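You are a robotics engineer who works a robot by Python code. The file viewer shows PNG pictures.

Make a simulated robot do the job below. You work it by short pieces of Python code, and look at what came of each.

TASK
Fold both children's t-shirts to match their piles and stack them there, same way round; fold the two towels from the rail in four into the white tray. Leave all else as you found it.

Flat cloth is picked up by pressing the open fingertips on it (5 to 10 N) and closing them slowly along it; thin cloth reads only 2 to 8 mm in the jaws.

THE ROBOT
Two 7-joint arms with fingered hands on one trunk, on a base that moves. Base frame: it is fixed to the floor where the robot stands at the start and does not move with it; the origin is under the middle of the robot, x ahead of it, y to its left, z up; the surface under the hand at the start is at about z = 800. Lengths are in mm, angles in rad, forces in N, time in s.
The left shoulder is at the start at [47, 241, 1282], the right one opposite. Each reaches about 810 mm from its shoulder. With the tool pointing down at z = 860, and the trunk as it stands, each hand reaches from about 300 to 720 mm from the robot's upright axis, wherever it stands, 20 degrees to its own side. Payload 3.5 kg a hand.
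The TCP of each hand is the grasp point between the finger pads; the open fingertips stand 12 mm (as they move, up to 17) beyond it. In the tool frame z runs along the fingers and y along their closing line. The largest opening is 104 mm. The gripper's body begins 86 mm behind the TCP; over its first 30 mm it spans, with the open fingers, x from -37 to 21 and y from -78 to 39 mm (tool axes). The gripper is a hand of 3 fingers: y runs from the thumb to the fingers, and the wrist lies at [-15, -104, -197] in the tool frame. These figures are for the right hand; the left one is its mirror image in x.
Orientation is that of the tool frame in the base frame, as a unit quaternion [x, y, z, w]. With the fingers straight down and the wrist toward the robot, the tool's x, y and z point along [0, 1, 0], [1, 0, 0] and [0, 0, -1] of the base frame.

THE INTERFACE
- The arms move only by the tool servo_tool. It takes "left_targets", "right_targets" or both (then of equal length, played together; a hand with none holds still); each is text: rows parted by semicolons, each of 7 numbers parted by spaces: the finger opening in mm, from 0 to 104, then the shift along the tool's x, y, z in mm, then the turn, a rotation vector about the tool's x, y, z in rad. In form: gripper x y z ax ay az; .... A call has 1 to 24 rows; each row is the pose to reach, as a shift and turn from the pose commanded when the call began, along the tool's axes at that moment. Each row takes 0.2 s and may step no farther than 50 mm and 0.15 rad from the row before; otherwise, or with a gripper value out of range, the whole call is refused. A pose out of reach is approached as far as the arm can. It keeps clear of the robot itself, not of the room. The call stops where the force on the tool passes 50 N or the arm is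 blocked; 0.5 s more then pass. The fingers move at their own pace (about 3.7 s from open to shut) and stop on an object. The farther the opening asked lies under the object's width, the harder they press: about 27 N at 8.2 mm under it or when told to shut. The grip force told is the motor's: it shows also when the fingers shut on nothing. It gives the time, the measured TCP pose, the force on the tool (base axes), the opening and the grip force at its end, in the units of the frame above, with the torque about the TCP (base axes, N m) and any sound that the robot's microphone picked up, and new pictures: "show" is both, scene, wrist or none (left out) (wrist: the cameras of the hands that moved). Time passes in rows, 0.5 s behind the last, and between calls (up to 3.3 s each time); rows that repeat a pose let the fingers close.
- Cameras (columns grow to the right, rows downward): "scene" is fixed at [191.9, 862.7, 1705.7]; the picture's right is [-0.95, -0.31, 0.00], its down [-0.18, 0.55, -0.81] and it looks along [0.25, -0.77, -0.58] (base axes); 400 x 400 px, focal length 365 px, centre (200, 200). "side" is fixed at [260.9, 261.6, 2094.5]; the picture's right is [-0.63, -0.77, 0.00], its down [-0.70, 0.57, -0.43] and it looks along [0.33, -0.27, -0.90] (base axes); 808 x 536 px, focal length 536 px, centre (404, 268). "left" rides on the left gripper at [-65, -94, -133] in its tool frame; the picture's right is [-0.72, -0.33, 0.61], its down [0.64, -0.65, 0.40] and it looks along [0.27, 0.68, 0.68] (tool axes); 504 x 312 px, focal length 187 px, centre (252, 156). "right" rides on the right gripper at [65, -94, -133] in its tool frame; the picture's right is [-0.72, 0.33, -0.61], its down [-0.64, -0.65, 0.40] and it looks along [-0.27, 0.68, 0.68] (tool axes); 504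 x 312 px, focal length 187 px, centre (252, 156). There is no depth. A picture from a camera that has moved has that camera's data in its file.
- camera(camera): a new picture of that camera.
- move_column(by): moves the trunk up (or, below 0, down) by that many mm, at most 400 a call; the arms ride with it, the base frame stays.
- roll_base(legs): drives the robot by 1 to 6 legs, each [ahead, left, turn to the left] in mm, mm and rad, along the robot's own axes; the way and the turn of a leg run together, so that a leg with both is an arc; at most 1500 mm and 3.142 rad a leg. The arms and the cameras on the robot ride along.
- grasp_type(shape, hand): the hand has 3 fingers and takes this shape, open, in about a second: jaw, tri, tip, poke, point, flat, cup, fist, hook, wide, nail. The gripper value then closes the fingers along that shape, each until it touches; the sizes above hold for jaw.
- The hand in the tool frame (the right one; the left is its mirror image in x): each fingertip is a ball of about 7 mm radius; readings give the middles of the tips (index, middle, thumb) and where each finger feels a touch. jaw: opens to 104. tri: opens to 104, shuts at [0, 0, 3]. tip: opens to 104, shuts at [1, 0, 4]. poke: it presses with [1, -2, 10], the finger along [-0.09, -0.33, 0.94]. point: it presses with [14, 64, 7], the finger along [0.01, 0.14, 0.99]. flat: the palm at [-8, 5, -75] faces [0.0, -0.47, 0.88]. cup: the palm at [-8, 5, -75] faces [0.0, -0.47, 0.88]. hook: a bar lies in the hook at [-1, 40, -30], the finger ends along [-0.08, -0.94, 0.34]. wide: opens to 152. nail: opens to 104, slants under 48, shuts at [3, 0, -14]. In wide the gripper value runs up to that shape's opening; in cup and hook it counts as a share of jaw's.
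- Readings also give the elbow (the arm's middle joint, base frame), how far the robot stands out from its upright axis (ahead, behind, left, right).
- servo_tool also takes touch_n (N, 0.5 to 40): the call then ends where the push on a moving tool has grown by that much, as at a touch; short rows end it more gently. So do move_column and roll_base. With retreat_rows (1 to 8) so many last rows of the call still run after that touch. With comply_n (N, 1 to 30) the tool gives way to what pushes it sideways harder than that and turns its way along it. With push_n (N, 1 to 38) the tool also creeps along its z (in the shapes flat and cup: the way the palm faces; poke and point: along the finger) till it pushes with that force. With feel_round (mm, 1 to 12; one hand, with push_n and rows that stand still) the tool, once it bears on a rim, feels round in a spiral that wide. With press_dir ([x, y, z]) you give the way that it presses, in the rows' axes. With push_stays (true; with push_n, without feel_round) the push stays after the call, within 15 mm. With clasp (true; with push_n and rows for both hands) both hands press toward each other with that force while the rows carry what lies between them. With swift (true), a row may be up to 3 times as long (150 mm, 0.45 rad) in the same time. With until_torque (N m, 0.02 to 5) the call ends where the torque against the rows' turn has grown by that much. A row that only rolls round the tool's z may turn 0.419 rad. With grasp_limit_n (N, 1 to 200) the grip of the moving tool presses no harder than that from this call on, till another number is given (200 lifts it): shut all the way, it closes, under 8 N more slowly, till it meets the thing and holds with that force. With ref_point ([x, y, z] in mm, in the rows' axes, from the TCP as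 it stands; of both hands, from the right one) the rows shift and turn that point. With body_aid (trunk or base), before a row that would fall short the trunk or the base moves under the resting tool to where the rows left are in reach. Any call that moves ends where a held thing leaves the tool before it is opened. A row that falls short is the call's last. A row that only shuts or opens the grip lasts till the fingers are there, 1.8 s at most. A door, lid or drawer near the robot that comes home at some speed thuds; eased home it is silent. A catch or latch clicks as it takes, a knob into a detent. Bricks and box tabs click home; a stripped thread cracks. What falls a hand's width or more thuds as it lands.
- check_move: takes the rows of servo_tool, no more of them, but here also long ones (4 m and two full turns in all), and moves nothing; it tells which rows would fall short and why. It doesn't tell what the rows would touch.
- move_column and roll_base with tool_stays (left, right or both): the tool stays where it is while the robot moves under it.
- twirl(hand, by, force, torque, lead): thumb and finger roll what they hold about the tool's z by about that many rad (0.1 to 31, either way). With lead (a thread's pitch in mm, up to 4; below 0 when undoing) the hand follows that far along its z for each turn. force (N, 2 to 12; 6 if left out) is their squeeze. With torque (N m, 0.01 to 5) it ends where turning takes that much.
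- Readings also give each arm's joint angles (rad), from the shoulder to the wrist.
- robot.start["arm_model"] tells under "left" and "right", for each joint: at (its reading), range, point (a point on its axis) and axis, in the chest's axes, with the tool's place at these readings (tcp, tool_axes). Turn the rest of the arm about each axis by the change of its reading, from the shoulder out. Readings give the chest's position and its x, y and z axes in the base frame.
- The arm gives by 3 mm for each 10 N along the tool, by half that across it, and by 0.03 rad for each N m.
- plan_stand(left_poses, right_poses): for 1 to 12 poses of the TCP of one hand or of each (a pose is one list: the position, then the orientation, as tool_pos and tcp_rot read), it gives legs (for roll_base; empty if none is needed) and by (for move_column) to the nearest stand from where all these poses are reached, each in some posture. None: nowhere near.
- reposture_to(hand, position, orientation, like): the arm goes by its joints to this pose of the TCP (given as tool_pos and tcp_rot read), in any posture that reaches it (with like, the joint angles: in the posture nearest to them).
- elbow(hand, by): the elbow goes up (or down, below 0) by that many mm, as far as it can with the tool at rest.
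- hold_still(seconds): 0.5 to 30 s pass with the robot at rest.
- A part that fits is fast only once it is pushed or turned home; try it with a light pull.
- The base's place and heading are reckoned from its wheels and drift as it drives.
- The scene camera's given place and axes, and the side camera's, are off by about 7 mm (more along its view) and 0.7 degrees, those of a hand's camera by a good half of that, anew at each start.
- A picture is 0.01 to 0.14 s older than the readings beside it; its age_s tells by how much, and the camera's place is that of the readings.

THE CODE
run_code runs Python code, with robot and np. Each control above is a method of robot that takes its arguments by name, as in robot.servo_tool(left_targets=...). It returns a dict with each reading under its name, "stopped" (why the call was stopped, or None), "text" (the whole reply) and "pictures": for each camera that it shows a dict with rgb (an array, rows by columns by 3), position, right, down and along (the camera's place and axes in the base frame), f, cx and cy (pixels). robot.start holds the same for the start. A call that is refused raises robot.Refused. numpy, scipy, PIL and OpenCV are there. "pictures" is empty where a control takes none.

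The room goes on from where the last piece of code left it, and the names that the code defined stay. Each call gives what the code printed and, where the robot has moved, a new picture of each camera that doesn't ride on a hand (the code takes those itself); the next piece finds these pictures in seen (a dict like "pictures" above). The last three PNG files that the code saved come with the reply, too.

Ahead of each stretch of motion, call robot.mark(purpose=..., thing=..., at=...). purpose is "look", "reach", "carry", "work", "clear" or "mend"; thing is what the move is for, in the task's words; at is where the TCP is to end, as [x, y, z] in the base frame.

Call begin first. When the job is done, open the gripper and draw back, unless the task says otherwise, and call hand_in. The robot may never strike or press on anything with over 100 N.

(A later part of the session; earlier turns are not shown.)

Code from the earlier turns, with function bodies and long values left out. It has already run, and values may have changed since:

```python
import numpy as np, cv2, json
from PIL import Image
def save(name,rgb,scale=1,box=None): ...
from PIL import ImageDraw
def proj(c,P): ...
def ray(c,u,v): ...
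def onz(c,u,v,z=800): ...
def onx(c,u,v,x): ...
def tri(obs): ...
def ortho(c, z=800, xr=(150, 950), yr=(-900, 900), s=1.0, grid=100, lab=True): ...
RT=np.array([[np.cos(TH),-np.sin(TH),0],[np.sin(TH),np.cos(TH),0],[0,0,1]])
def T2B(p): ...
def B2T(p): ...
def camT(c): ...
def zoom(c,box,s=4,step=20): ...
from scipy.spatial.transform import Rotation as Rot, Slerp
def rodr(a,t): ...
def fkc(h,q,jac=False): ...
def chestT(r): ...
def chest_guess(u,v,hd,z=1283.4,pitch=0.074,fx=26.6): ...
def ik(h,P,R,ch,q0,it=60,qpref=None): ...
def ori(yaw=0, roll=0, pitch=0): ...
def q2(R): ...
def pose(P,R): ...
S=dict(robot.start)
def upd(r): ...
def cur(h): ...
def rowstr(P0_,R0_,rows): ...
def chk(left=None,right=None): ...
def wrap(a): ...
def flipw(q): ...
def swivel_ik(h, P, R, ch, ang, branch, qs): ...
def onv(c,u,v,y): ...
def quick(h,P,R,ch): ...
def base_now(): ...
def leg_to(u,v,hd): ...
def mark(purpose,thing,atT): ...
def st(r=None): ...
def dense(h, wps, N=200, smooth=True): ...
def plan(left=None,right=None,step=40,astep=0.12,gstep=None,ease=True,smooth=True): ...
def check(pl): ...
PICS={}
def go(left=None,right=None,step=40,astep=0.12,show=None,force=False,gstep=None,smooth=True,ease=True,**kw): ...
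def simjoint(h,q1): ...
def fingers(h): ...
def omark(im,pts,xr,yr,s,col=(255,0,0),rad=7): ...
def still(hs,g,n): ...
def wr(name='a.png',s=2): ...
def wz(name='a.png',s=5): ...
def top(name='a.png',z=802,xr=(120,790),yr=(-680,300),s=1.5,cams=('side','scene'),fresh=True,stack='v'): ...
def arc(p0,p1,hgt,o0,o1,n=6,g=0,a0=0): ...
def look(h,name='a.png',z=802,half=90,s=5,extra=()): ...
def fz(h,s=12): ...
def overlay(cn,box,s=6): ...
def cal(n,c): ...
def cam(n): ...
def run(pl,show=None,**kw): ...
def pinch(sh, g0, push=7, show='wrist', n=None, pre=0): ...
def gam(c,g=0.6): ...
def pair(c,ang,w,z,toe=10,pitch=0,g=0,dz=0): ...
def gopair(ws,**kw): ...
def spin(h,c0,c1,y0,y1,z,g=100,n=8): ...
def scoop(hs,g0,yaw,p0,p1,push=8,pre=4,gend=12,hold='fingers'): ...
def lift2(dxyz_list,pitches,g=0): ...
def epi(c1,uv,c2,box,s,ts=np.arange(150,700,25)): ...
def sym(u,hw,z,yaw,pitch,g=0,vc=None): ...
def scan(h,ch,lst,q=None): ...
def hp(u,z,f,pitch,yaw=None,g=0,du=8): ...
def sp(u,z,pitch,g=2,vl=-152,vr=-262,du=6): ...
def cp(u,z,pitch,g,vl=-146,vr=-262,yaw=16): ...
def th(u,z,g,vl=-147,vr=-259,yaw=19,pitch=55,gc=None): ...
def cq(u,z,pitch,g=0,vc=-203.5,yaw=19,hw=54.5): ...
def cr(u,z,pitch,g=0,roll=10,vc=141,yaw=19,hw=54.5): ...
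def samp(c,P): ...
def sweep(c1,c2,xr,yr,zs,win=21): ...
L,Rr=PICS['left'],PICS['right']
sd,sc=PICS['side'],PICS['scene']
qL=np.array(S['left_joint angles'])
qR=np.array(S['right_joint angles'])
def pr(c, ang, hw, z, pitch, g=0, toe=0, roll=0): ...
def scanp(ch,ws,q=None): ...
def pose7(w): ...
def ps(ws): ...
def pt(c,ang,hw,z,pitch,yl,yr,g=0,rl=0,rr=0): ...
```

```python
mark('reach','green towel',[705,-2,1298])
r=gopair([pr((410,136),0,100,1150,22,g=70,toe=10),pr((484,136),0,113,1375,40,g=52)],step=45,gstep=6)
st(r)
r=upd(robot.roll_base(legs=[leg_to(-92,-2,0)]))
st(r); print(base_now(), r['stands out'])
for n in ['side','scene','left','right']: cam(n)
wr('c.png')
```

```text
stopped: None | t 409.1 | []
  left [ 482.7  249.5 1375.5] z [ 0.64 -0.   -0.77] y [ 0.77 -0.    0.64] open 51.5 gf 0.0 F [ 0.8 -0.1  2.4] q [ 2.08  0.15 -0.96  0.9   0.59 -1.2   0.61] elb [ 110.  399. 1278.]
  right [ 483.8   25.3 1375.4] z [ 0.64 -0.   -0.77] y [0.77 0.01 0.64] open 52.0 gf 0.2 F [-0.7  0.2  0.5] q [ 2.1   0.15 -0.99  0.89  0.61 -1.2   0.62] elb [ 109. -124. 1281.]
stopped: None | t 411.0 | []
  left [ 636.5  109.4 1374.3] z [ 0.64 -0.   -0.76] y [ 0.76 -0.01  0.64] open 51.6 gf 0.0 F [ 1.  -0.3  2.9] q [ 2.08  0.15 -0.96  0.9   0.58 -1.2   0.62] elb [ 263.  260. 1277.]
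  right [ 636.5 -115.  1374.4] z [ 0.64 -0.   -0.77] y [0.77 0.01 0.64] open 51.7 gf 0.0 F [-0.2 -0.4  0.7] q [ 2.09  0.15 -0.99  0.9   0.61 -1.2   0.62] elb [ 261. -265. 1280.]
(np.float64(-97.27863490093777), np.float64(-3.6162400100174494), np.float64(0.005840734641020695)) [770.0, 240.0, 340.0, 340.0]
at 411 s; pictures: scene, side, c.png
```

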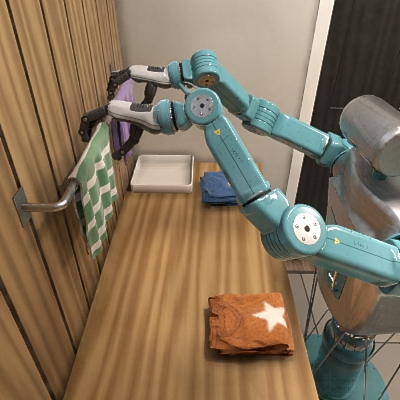

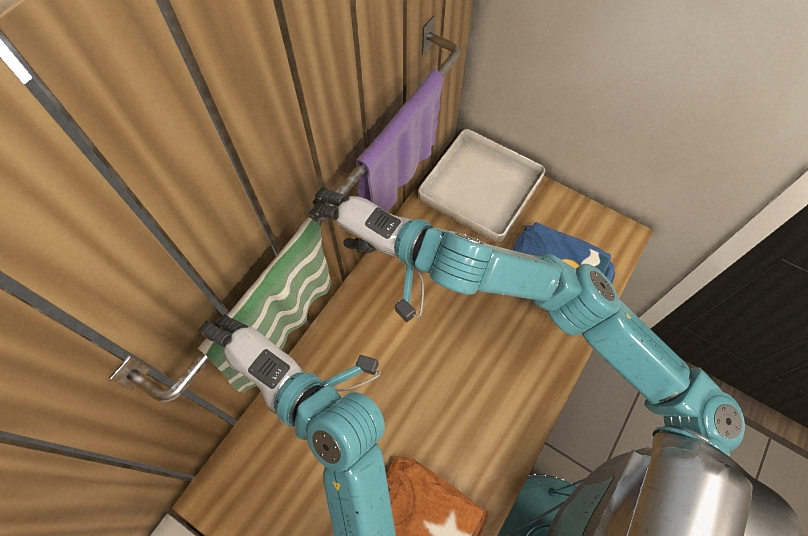

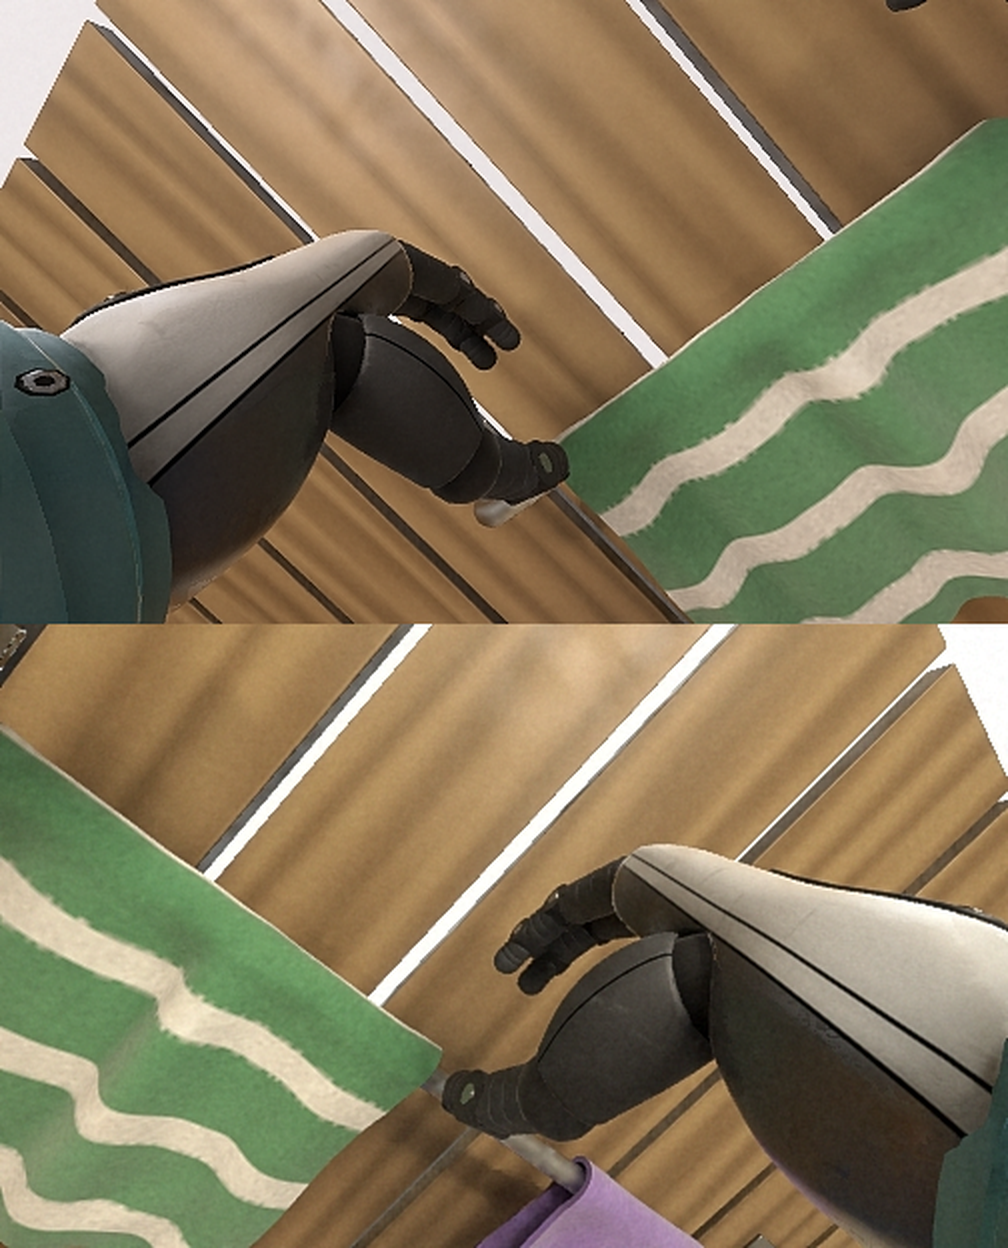

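```python
L,Rr,sd,sc=PICS['left'],PICS['right'],PICS['side'],PICS['scene']
save('a.png',np.hstack([zoom(L,(220,190,340,290),6,10),zoom(Rr,(190,195,310,295),6,10)]))
save('b.png',np.hstack([zoom(L,(384,40,504,220),5,10),zoom(Rr,(0,110,120,290),5,10)]))
print('top R',tri([(L,493.5,59.5),(Rr,220.5,213)]))
print('stripe kink',tri([(L,438,194),(Rr,83,206)]),tri([(L,433,163),(Rr,115,188)]))
for u0 in(700,706,712):
    print(u0,'L top',onx(L,282,218,u0),onx(L,400,135,u0),'R top',onx(Rr,0,51,u0),onx(Rr,220,212,u0),'rail',onx(Rr,275,267,u0),onx(L,258,253,u0))
```

```text
top R (array([ 699. , -129.3, 1317.1]), array([0.8, 0.8]))
stripe kink (array([ 659.7,  -10.8, 1261.2]), array([1.8, 1.8])) (array([ 656. ,  -21.7, 1294.3]), array([0., 0.]))
700 L top [ 700.    133.31 1314.17] [ 700.    -31.33 1311.36] R top [ 700.    135.16 1313.52] [ 700.   -128.36 1316.45] rail [ 700.   -250.13 1299.53] [ 700.    195.66 1293.52]
706 L top [ 706.    135.68 1311.37] [ 706.    -33.41 1308.48] R top [ 706.    140.13 1310.73] [ 706.   -130.56 1313.74] rail [ 706.   -255.63 1296.36] [ 706.    199.72 1290.16]
712 L top [ 712.    138.06 1308.56] [ 712.    -35.49 1305.6 ] R top [ 712.    145.1  1307.94] [ 712.   -132.75 1311.03] rail [ 712.   -261.13 1293.19] [ 712.    203.78 1286.79]
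at 411 s; pictures: a.png, b.png
```

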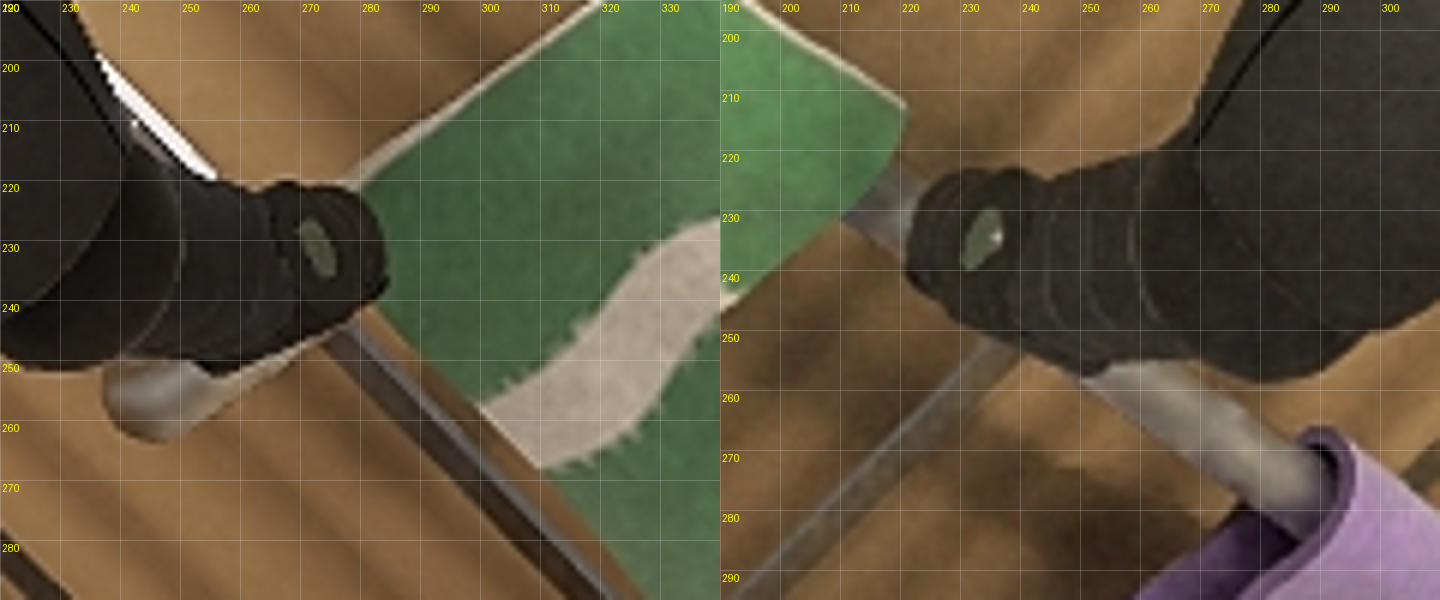

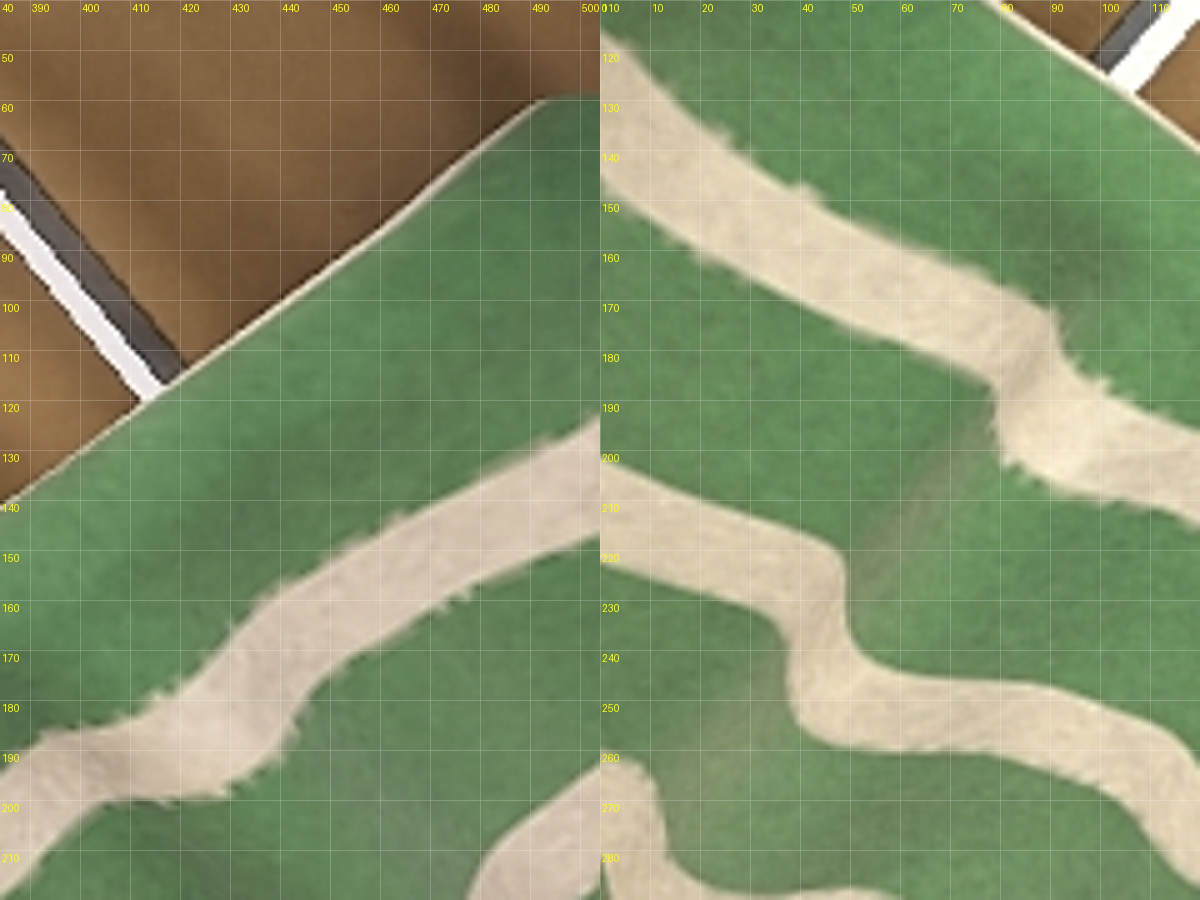

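```python
def over(c,box,s,pts,step=10,g=0.8):
    im=Image.fromarray(zoom(gam(c,g),box,s,step));D=ImageDraw.Draw(im)
    for k,P in enumerate(pts):
        (u,v),z=proj(c,np.array(P,float));x=(u-box[0])*s;y=(v-box[1])*s
        D.ellipse([x-3,y-3,x+3,y+3],fill=(255,0,0))
    return np.array(im)
pts=list(fingers('left'))+list(fingers('right'))+[L['position'],Rr['position']]+[[703,v,1298] for v in range(-280,200,20)]
save('a.png',over(sd,(150,150,440,410),5,pts,20))
save('b.png',over(sc,(10,50,180,220),7,pts,20))
```

```text
at 411 s; pictures: a.png, b.png
```

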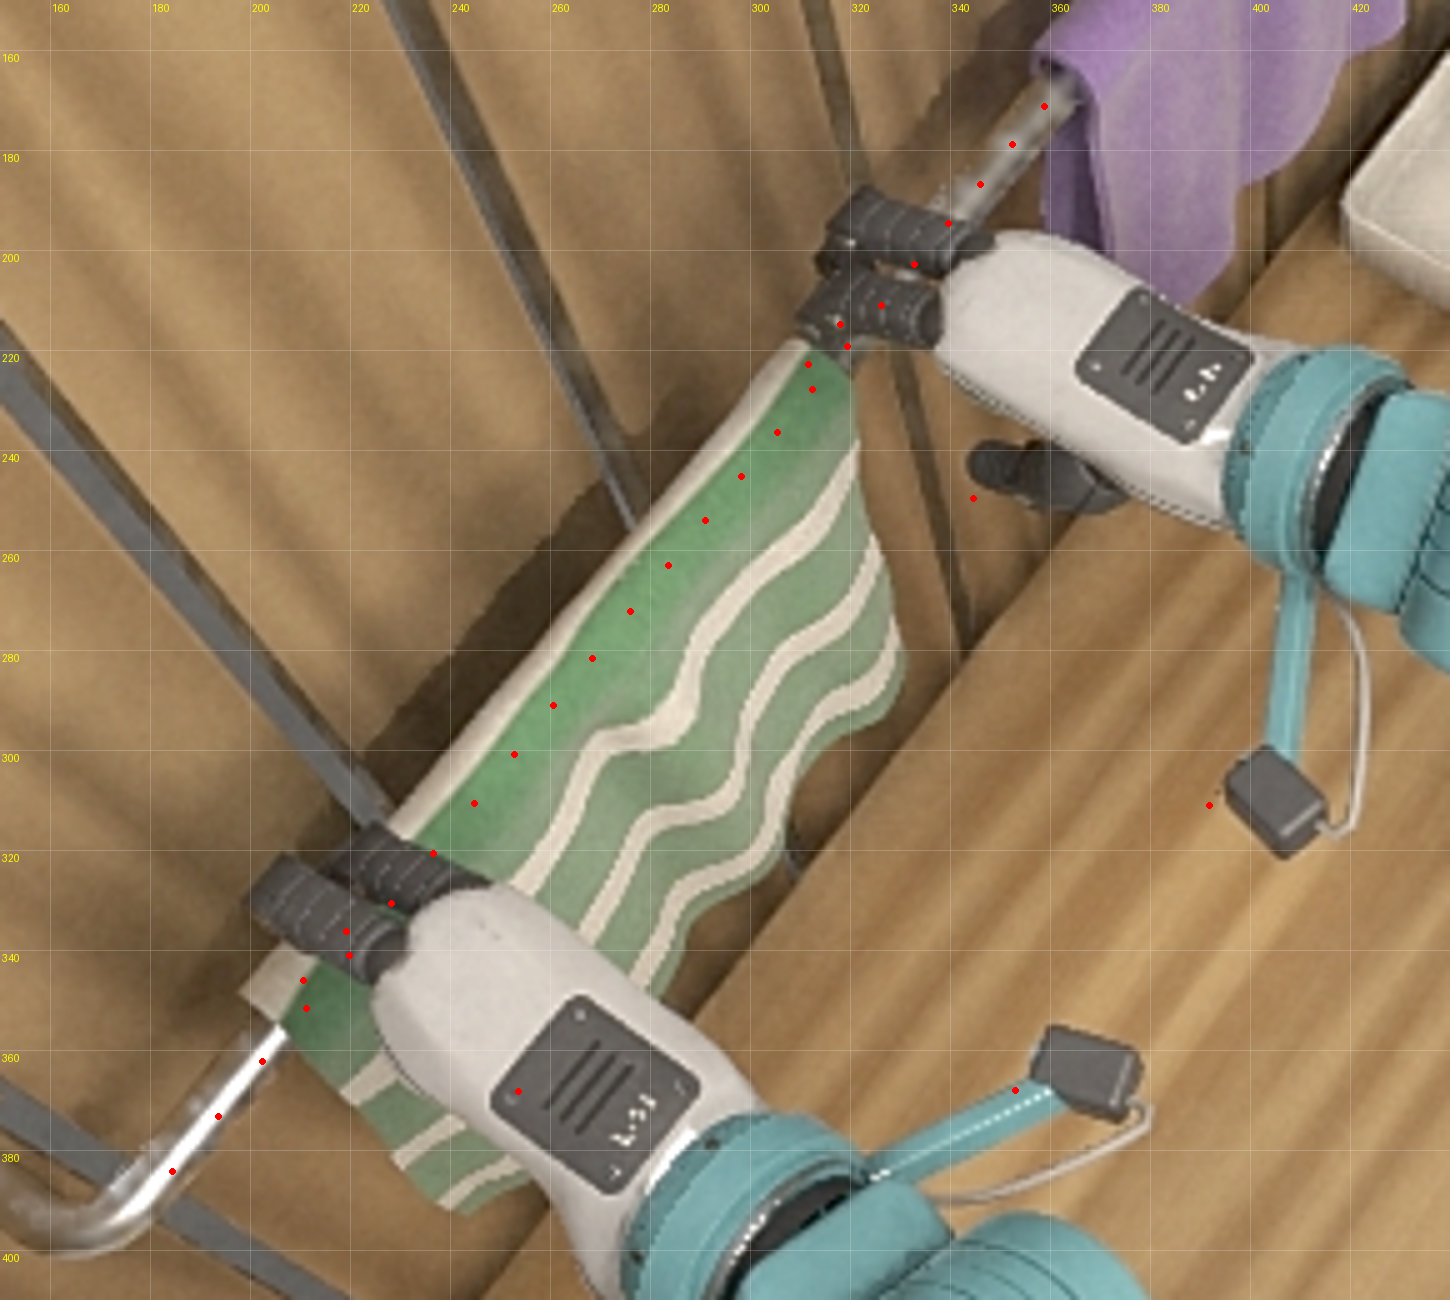

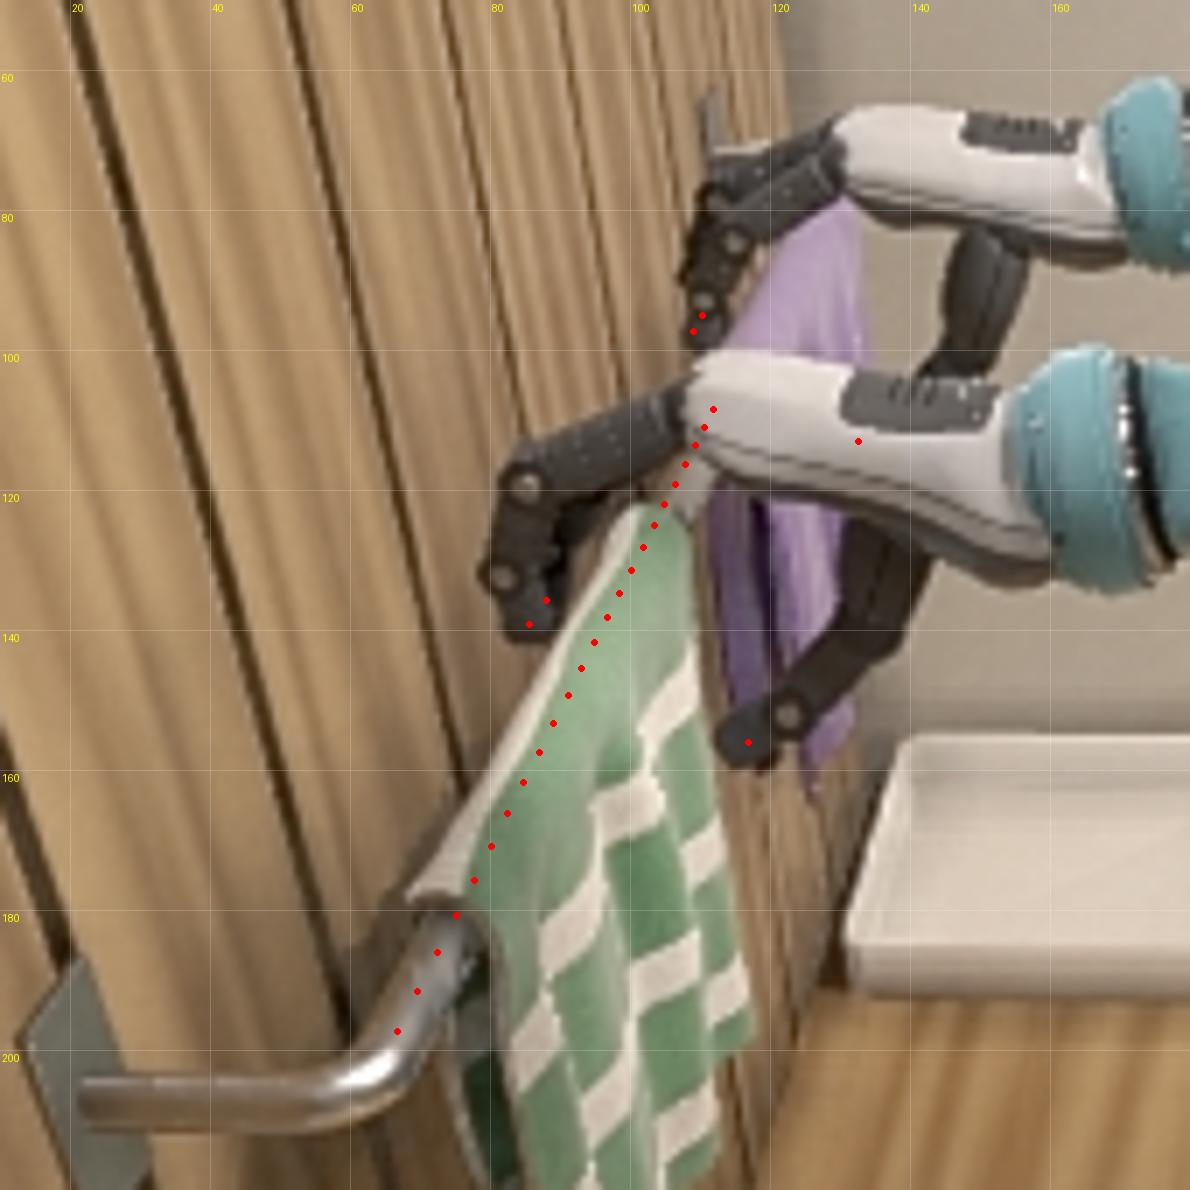

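```python
RC=np.array([703,1298.])
def rp(s,g,vc=3.5,hw=109.5,pitch=40,dy=0):
    p=np.radians(pitch); c=RC+s*np.array([np.sin(p),-np.cos(p)])+dy*np.array([np.cos(p),np.sin(p)])
    return pr((c[0],vc),0,hw,c[1],pitch,g=g)
r=gopair([rp(-24,52)],step=30)
r=gopair([rp(-2,50)],step=5,touch_n=5,ease=False,show='wrist')
st(r)
for n in ['side','scene']: cam(n)
L,Rr,sd,sc=PICS['left'],PICS['right'],PICS['side'],PICS['scene']
save('a.png',np.hstack([zoom(gam(L,.7),(200,120,340,290),5,20),zoom(gam(Rr,.7),(164,120,304,290),5,20)]))
save('b.png',over(sc,(40,90,160,220),7,[],20))
```

```text
stopped: None | t 415.1 | []
  left [ 701.9  113.4 1299.5] z [ 0.64 -0.   -0.77] y [ 0.77 -0.    0.64] open 50.2 gf 0.2 F [1.3 0.  2.5] q [ 1.97  0.07 -0.97  0.65  0.53 -0.94  0.58] elb [ 275.  235. 1246.]
  right [ 701.4 -107.4 1299. ] z [ 0.65 -0.   -0.76] y [ 0.76 -0.    0.65] open 50.9 gf 0.1 F [-0.5 -0.2  0.8] q [ 1.98  0.04 -1.02  0.64  0.52 -0.94  0.63] elb [ 274. -232. 1249.]
at 415 s; pictures: scene, side, a.png, b.png
```

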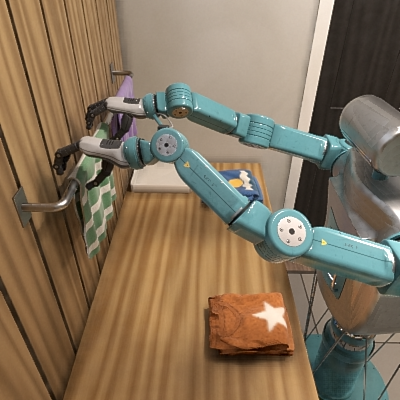

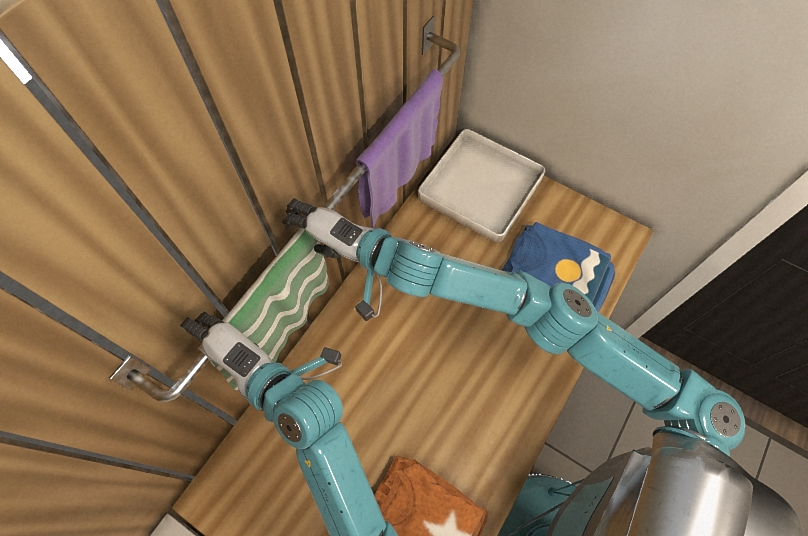

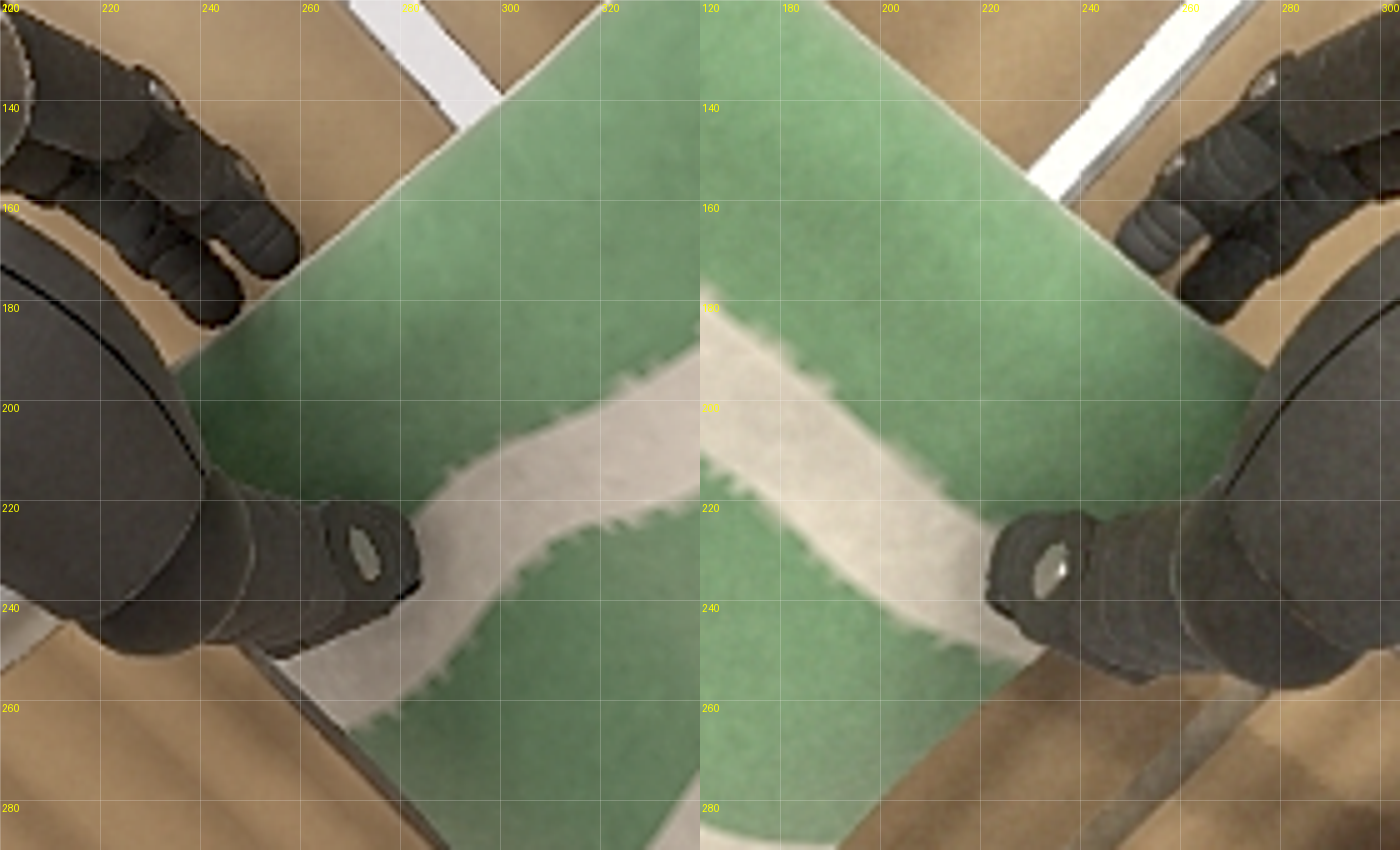

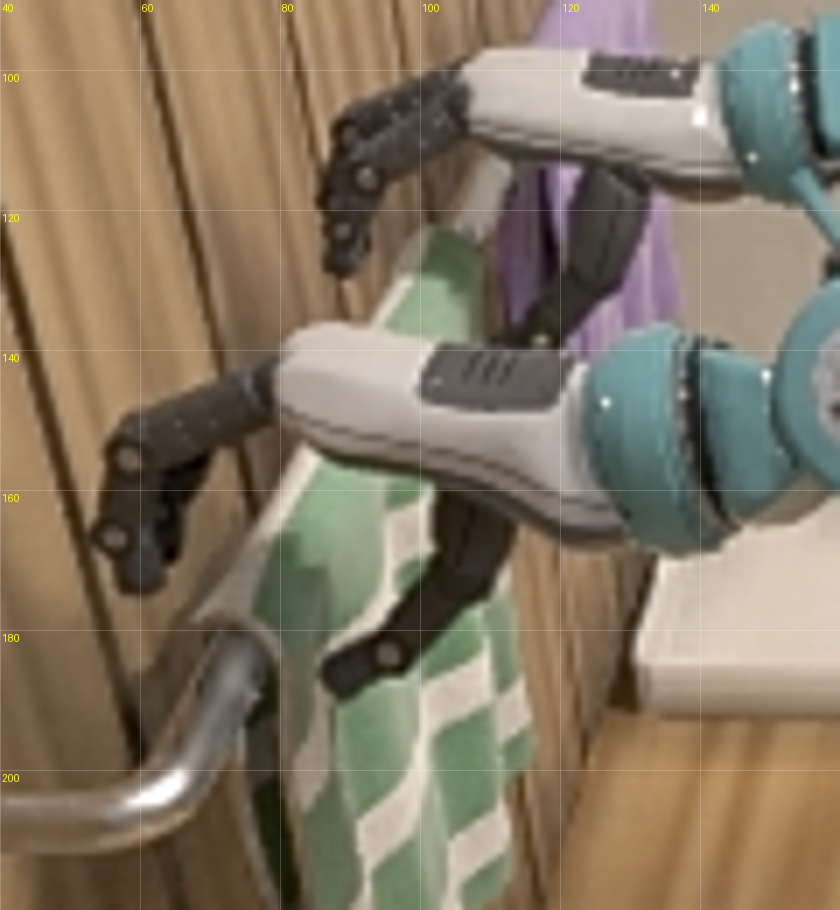

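```python
mark('work','green towel',[685,3.5,1320])
pl={h:[(g,)+cur(h) for g in (44,38,32,26,20,14,8,0,0)] for h in('left','right')}
r=run(pl,show='wrist',grasp_limit_n=9)
st(r); print(r['text'])
cam('scene')
L,Rr,sd,sc=PICS['left'],PICS['right'],PICS['side'],PICS['scene']
save('a.png',np.hstack([zoom(gam(L,.7),(200,120,340,290),5,20),zoom(gam(Rr,.7),(164,120,304,290),5,20)]))
save('b.png',over(sc,(40,90,160,220),7,[],20))
```

```text
stopped: None | t 419.4 | []
  left [ 701.8  113.4 1298.9] z [ 0.64 -0.   -0.77] y [ 0.77 -0.    0.64] open 18.3 gf 8.8 F [-0.8  0.4  2.9] q [ 1.97  0.07 -0.97  0.66  0.53 -0.94  0.58] elb [ 275.  235. 1245.]
  right [ 701.6 -106.9 1299.1] z [ 0.65 -0.   -0.76] y [ 0.76 -0.    0.65] open 27.3 gf 8.8 F [-2.2 -0.6  0.9] q [ 1.98  0.04 -1.02  0.63  0.52 -0.94  0.63] elb [ 274. -231. 1249.]
clock: 419.4
left_tool_pos: [632.4, 324.7, 1298.9]
left_tcp_rot: [0.554, 0.759, 0.276, 0.202]
left_force: [-0.9, 0.1, 2.9]
left_mean force: [0.11, -0.09, 2.47]
left_ft_torque: [-0.13, 0.46, -0.01]
left_opening: 18.3
left_finger_force: 8.8
left_shape: jaw
left_fingertips: [[-5.9, 13.9, 4.3], [10.7, 15.3, 4.1], [-0.5, -18.9, 2.7]]
left_joint angles: [1.969, 0.07, -0.974, 0.66, 0.525, -0.942, 0.585]
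left_elbow: [189.0, 309.0, 1245.0]
right_tool_pos: [700.3, 115.1, 1299.1]
right_tcp_rot: [0.554, 0.758, 0.278, 0.203]
right_force: [-1.9, -1.3, 0.9]
right_mean force: [-1.11, -0.57, 0.89]
right_ft_torque: [-0.09, 0.05, 0.0]
right_opening: 27.3
right_finger_force: 8.8
right_shape: jaw
right_fingertips: [[6.1, 17.9, 3.0], [-10.4, 19.9, 2.9], [0.2, -19.0, 1.7]]
right_joint angles: [1.984, 0.042, -1.016, 0.634, 0.524, -0.937, 0.627]
right_elbow: [332.0, -135.0, 1249.0]
left joints allow a turn about the tool's z of: [0.349, -0.349]
right joints allow a turn about the tool's z of: [0.349, -0.349]
trunk travel left (down, up): [-257.0, 497.0]
robot x, y, heading: [-90.9, -33.8, 0.32]
stands out: [830.0, 240.0, 310.0, 310.0]
chest position: [-32.6, -13.0, 1163.3]
chest axes: [[0.9381, 0.3049, -0.1642], [-0.309, 0.9511, 0.0001], [0.1562, 0.0507, 0.9864]]
at 419 s; pictures: scene, side, a.png, b.png
```

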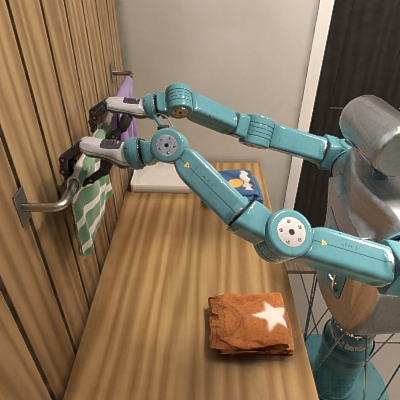

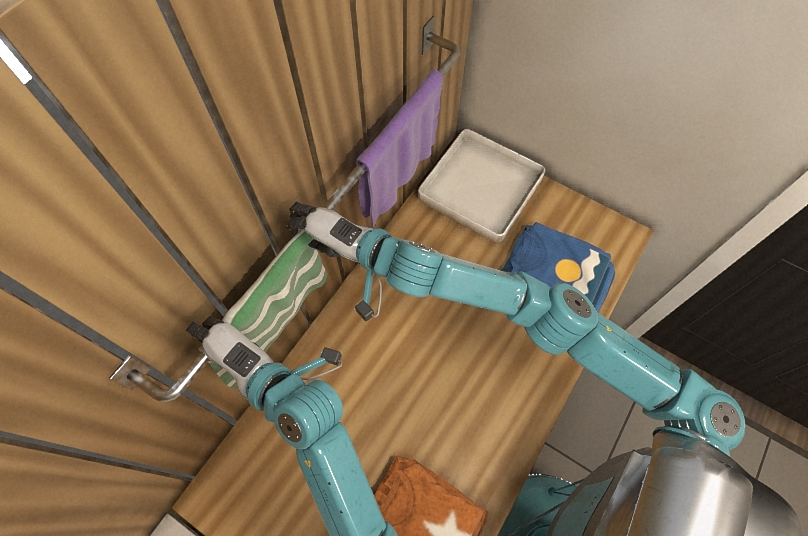

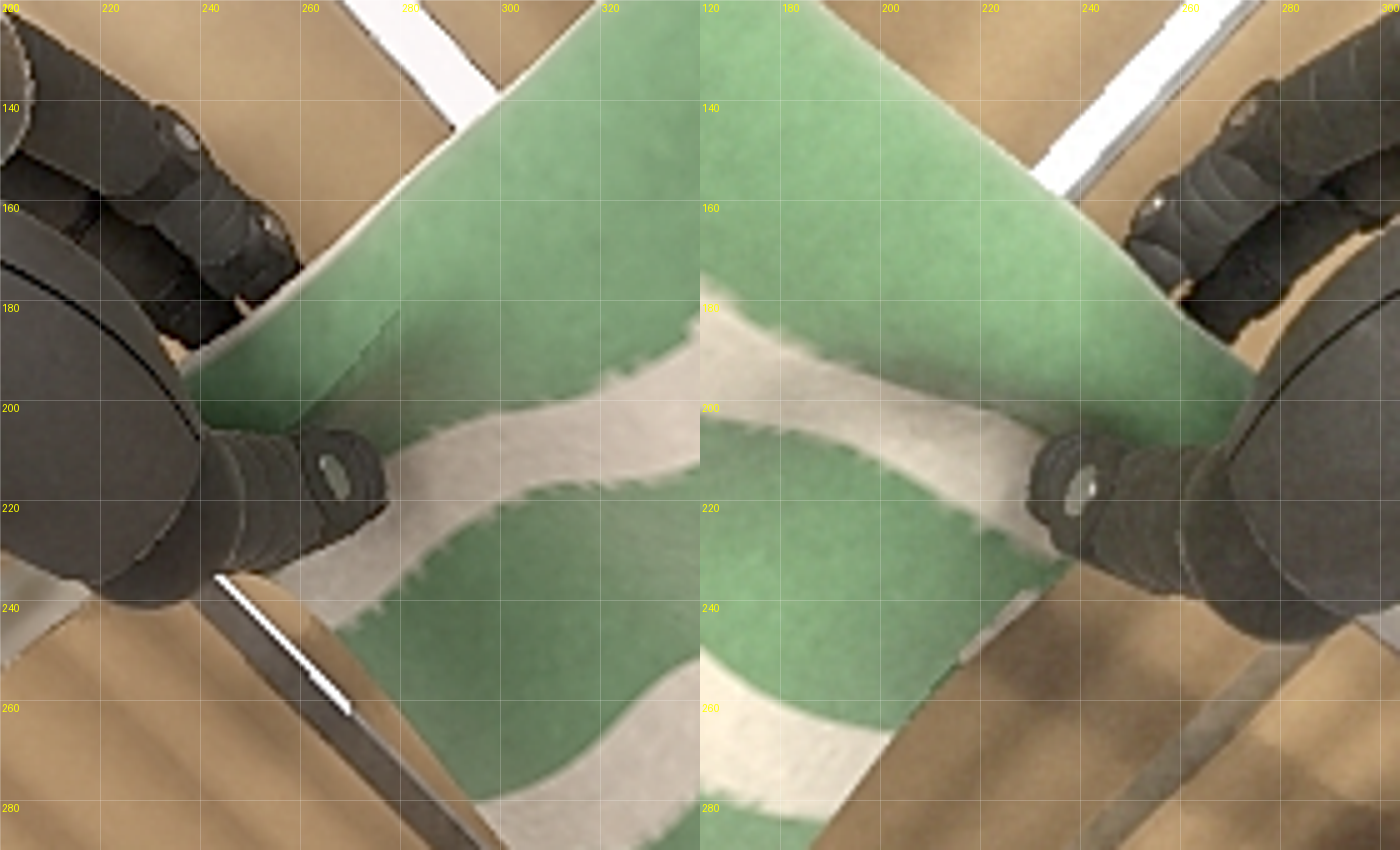

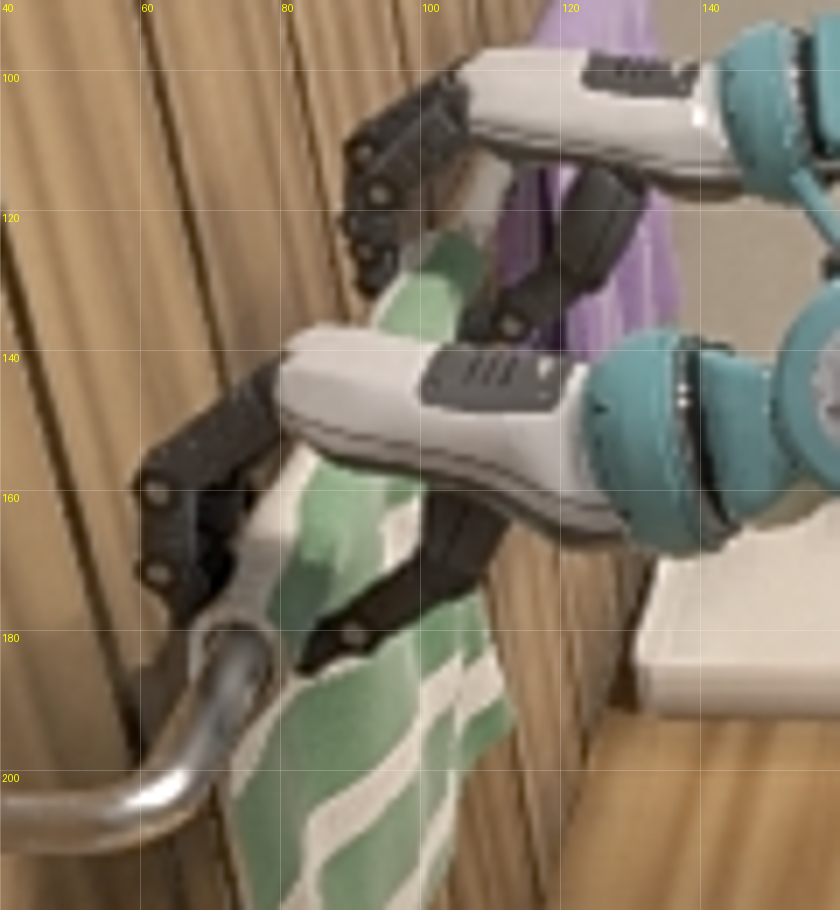

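```python
r=gopair([rp(-26,0)],step=2.2,ease=False,show='wrist',grasp_limit_n=12)
st(r); print(S['left_fingertips'],S['right_fingertips'])
cam('scene')
L,Rr,sd,sc=PICS['left'],PICS['right'],PICS['side'],PICS['scene']
save('a.png',np.hstack([zoom(gam(L,.7),(200,120,340,290),5,20),zoom(gam(Rr,.7),(164,120,304,290),5,20)]))
save('b.png',over(sc,(40,90,160,220),7,[],20))
```

```text
stopped: None | t 423.0 | []
  left [ 685.5  112.4 1317.7] z [ 0.64  0.   -0.77] y [0.77 0.   0.64] open 10.2 gf 12.0 F [-0.4 -0.4  4. ] q [ 1.99  0.09 -0.96  0.73  0.52 -1.02  0.6 ] elb [ 273.  242. 1252.]
  right [ 685.5 -105.6 1319.4] z [ 0.64  0.01 -0.77] y [0.77 0.   0.64] open 11.6 gf 11.6 F [-0.1  0.3  1.5] q [ 2.    0.07 -1.    0.71  0.54 -1.01  0.62] elb [ 272. -240. 1256.]
[[-6.2, 9.2, 3.4], [11.0, 8.8, 1.8], [-0.1, -9.3, 1.7]] [[5.1, 11.1, 3.3], [-11.0, 11.3, 2.7], [0.7, -10.1, 2.0]]
at 424 s; pictures: scene, side, a.png, b.png
```

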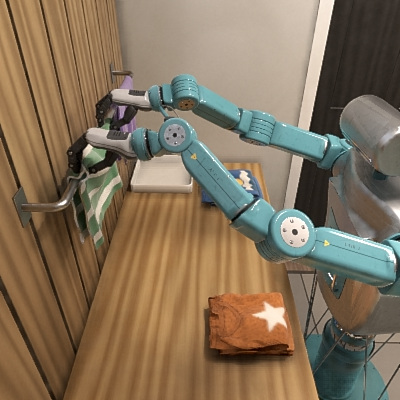

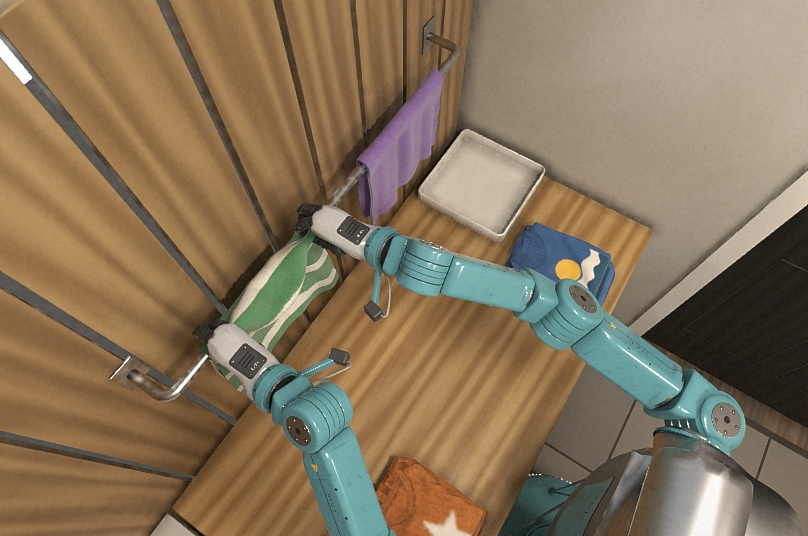

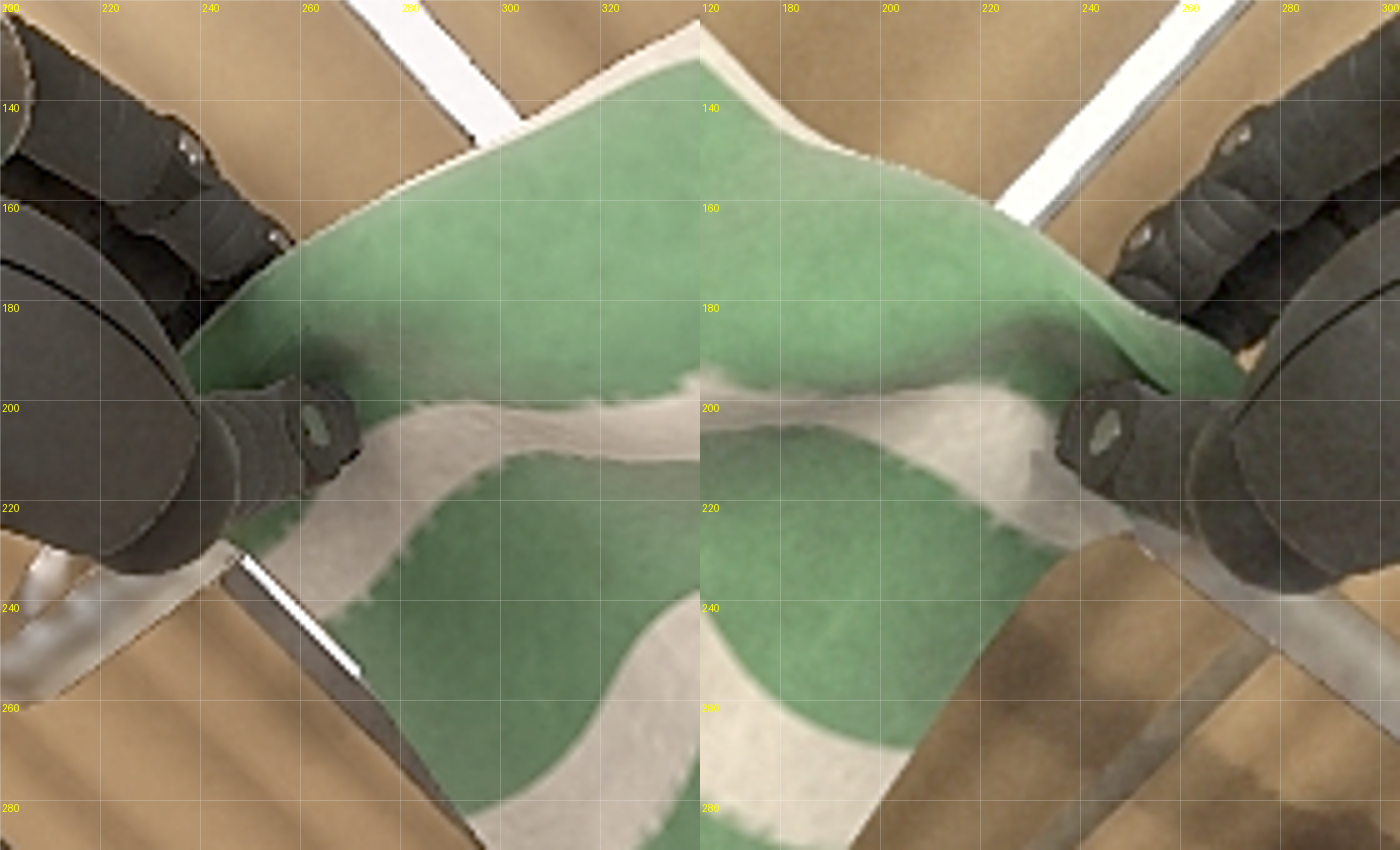

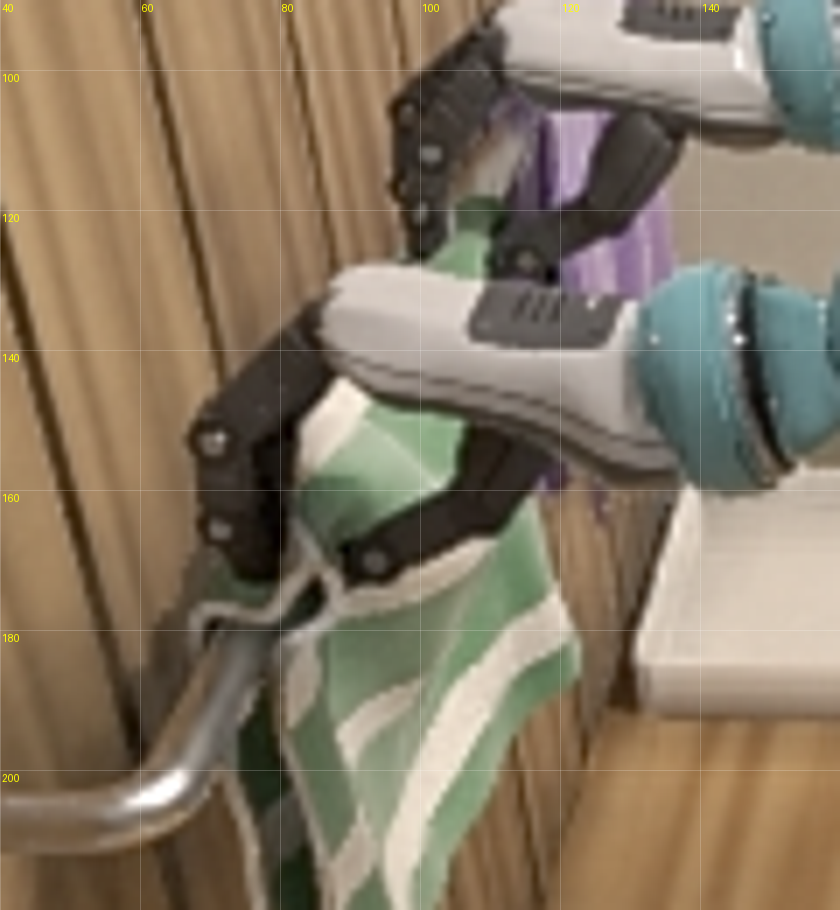

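```python
mark('carry','green towel',[350,-95,826])
r=gopair([rp(-34,0),rp(-70,0,hw=110.5),pr((600,3.5),0,111,1415,34),pr((525,3.5),0,111,1440,28),pr((490,3.5),0,111,1420,25)],step=20,show='wrist',grasp_limit_n=200)
st(r); print(S['left_fingertips'],S['right_fingertips'])
wr('c.png')
```

```text
stopped: None | t 429.0 | []
  left [ 491.2  114.4 1419.6] z [ 0.43  0.   -0.9 ] y [0.9  0.   0.43] open 1.6 gf 26.9 F [ 0.7 -0.3  1.3] q [ 2.29  0.21 -0.92  1.1   0.86 -1.75  0.65] elb [ 230.  280. 1333.]
  right [ 490.7 -106.8 1419.5] z [ 0.42 -0.01 -0.91] y [ 0.91 -0.01  0.42] open 4.5 gf 27.6 F [-0.3 -0.1 -0.1] q [ 2.3   0.18 -0.92  1.08  0.85 -1.75  0.66] elb [ 230. -273. 1335.]
[[-5.8, 6.7, 3.0], [11.9, 6.4, 3.1], [1.2, -7.3, 1.0]] [[13.6, 6.7, 3.4], [-10.6, 11.3, 4.3], [3.4, -6.9, 2.3]]
at 430 s; pictures: scene, side, c.png
```

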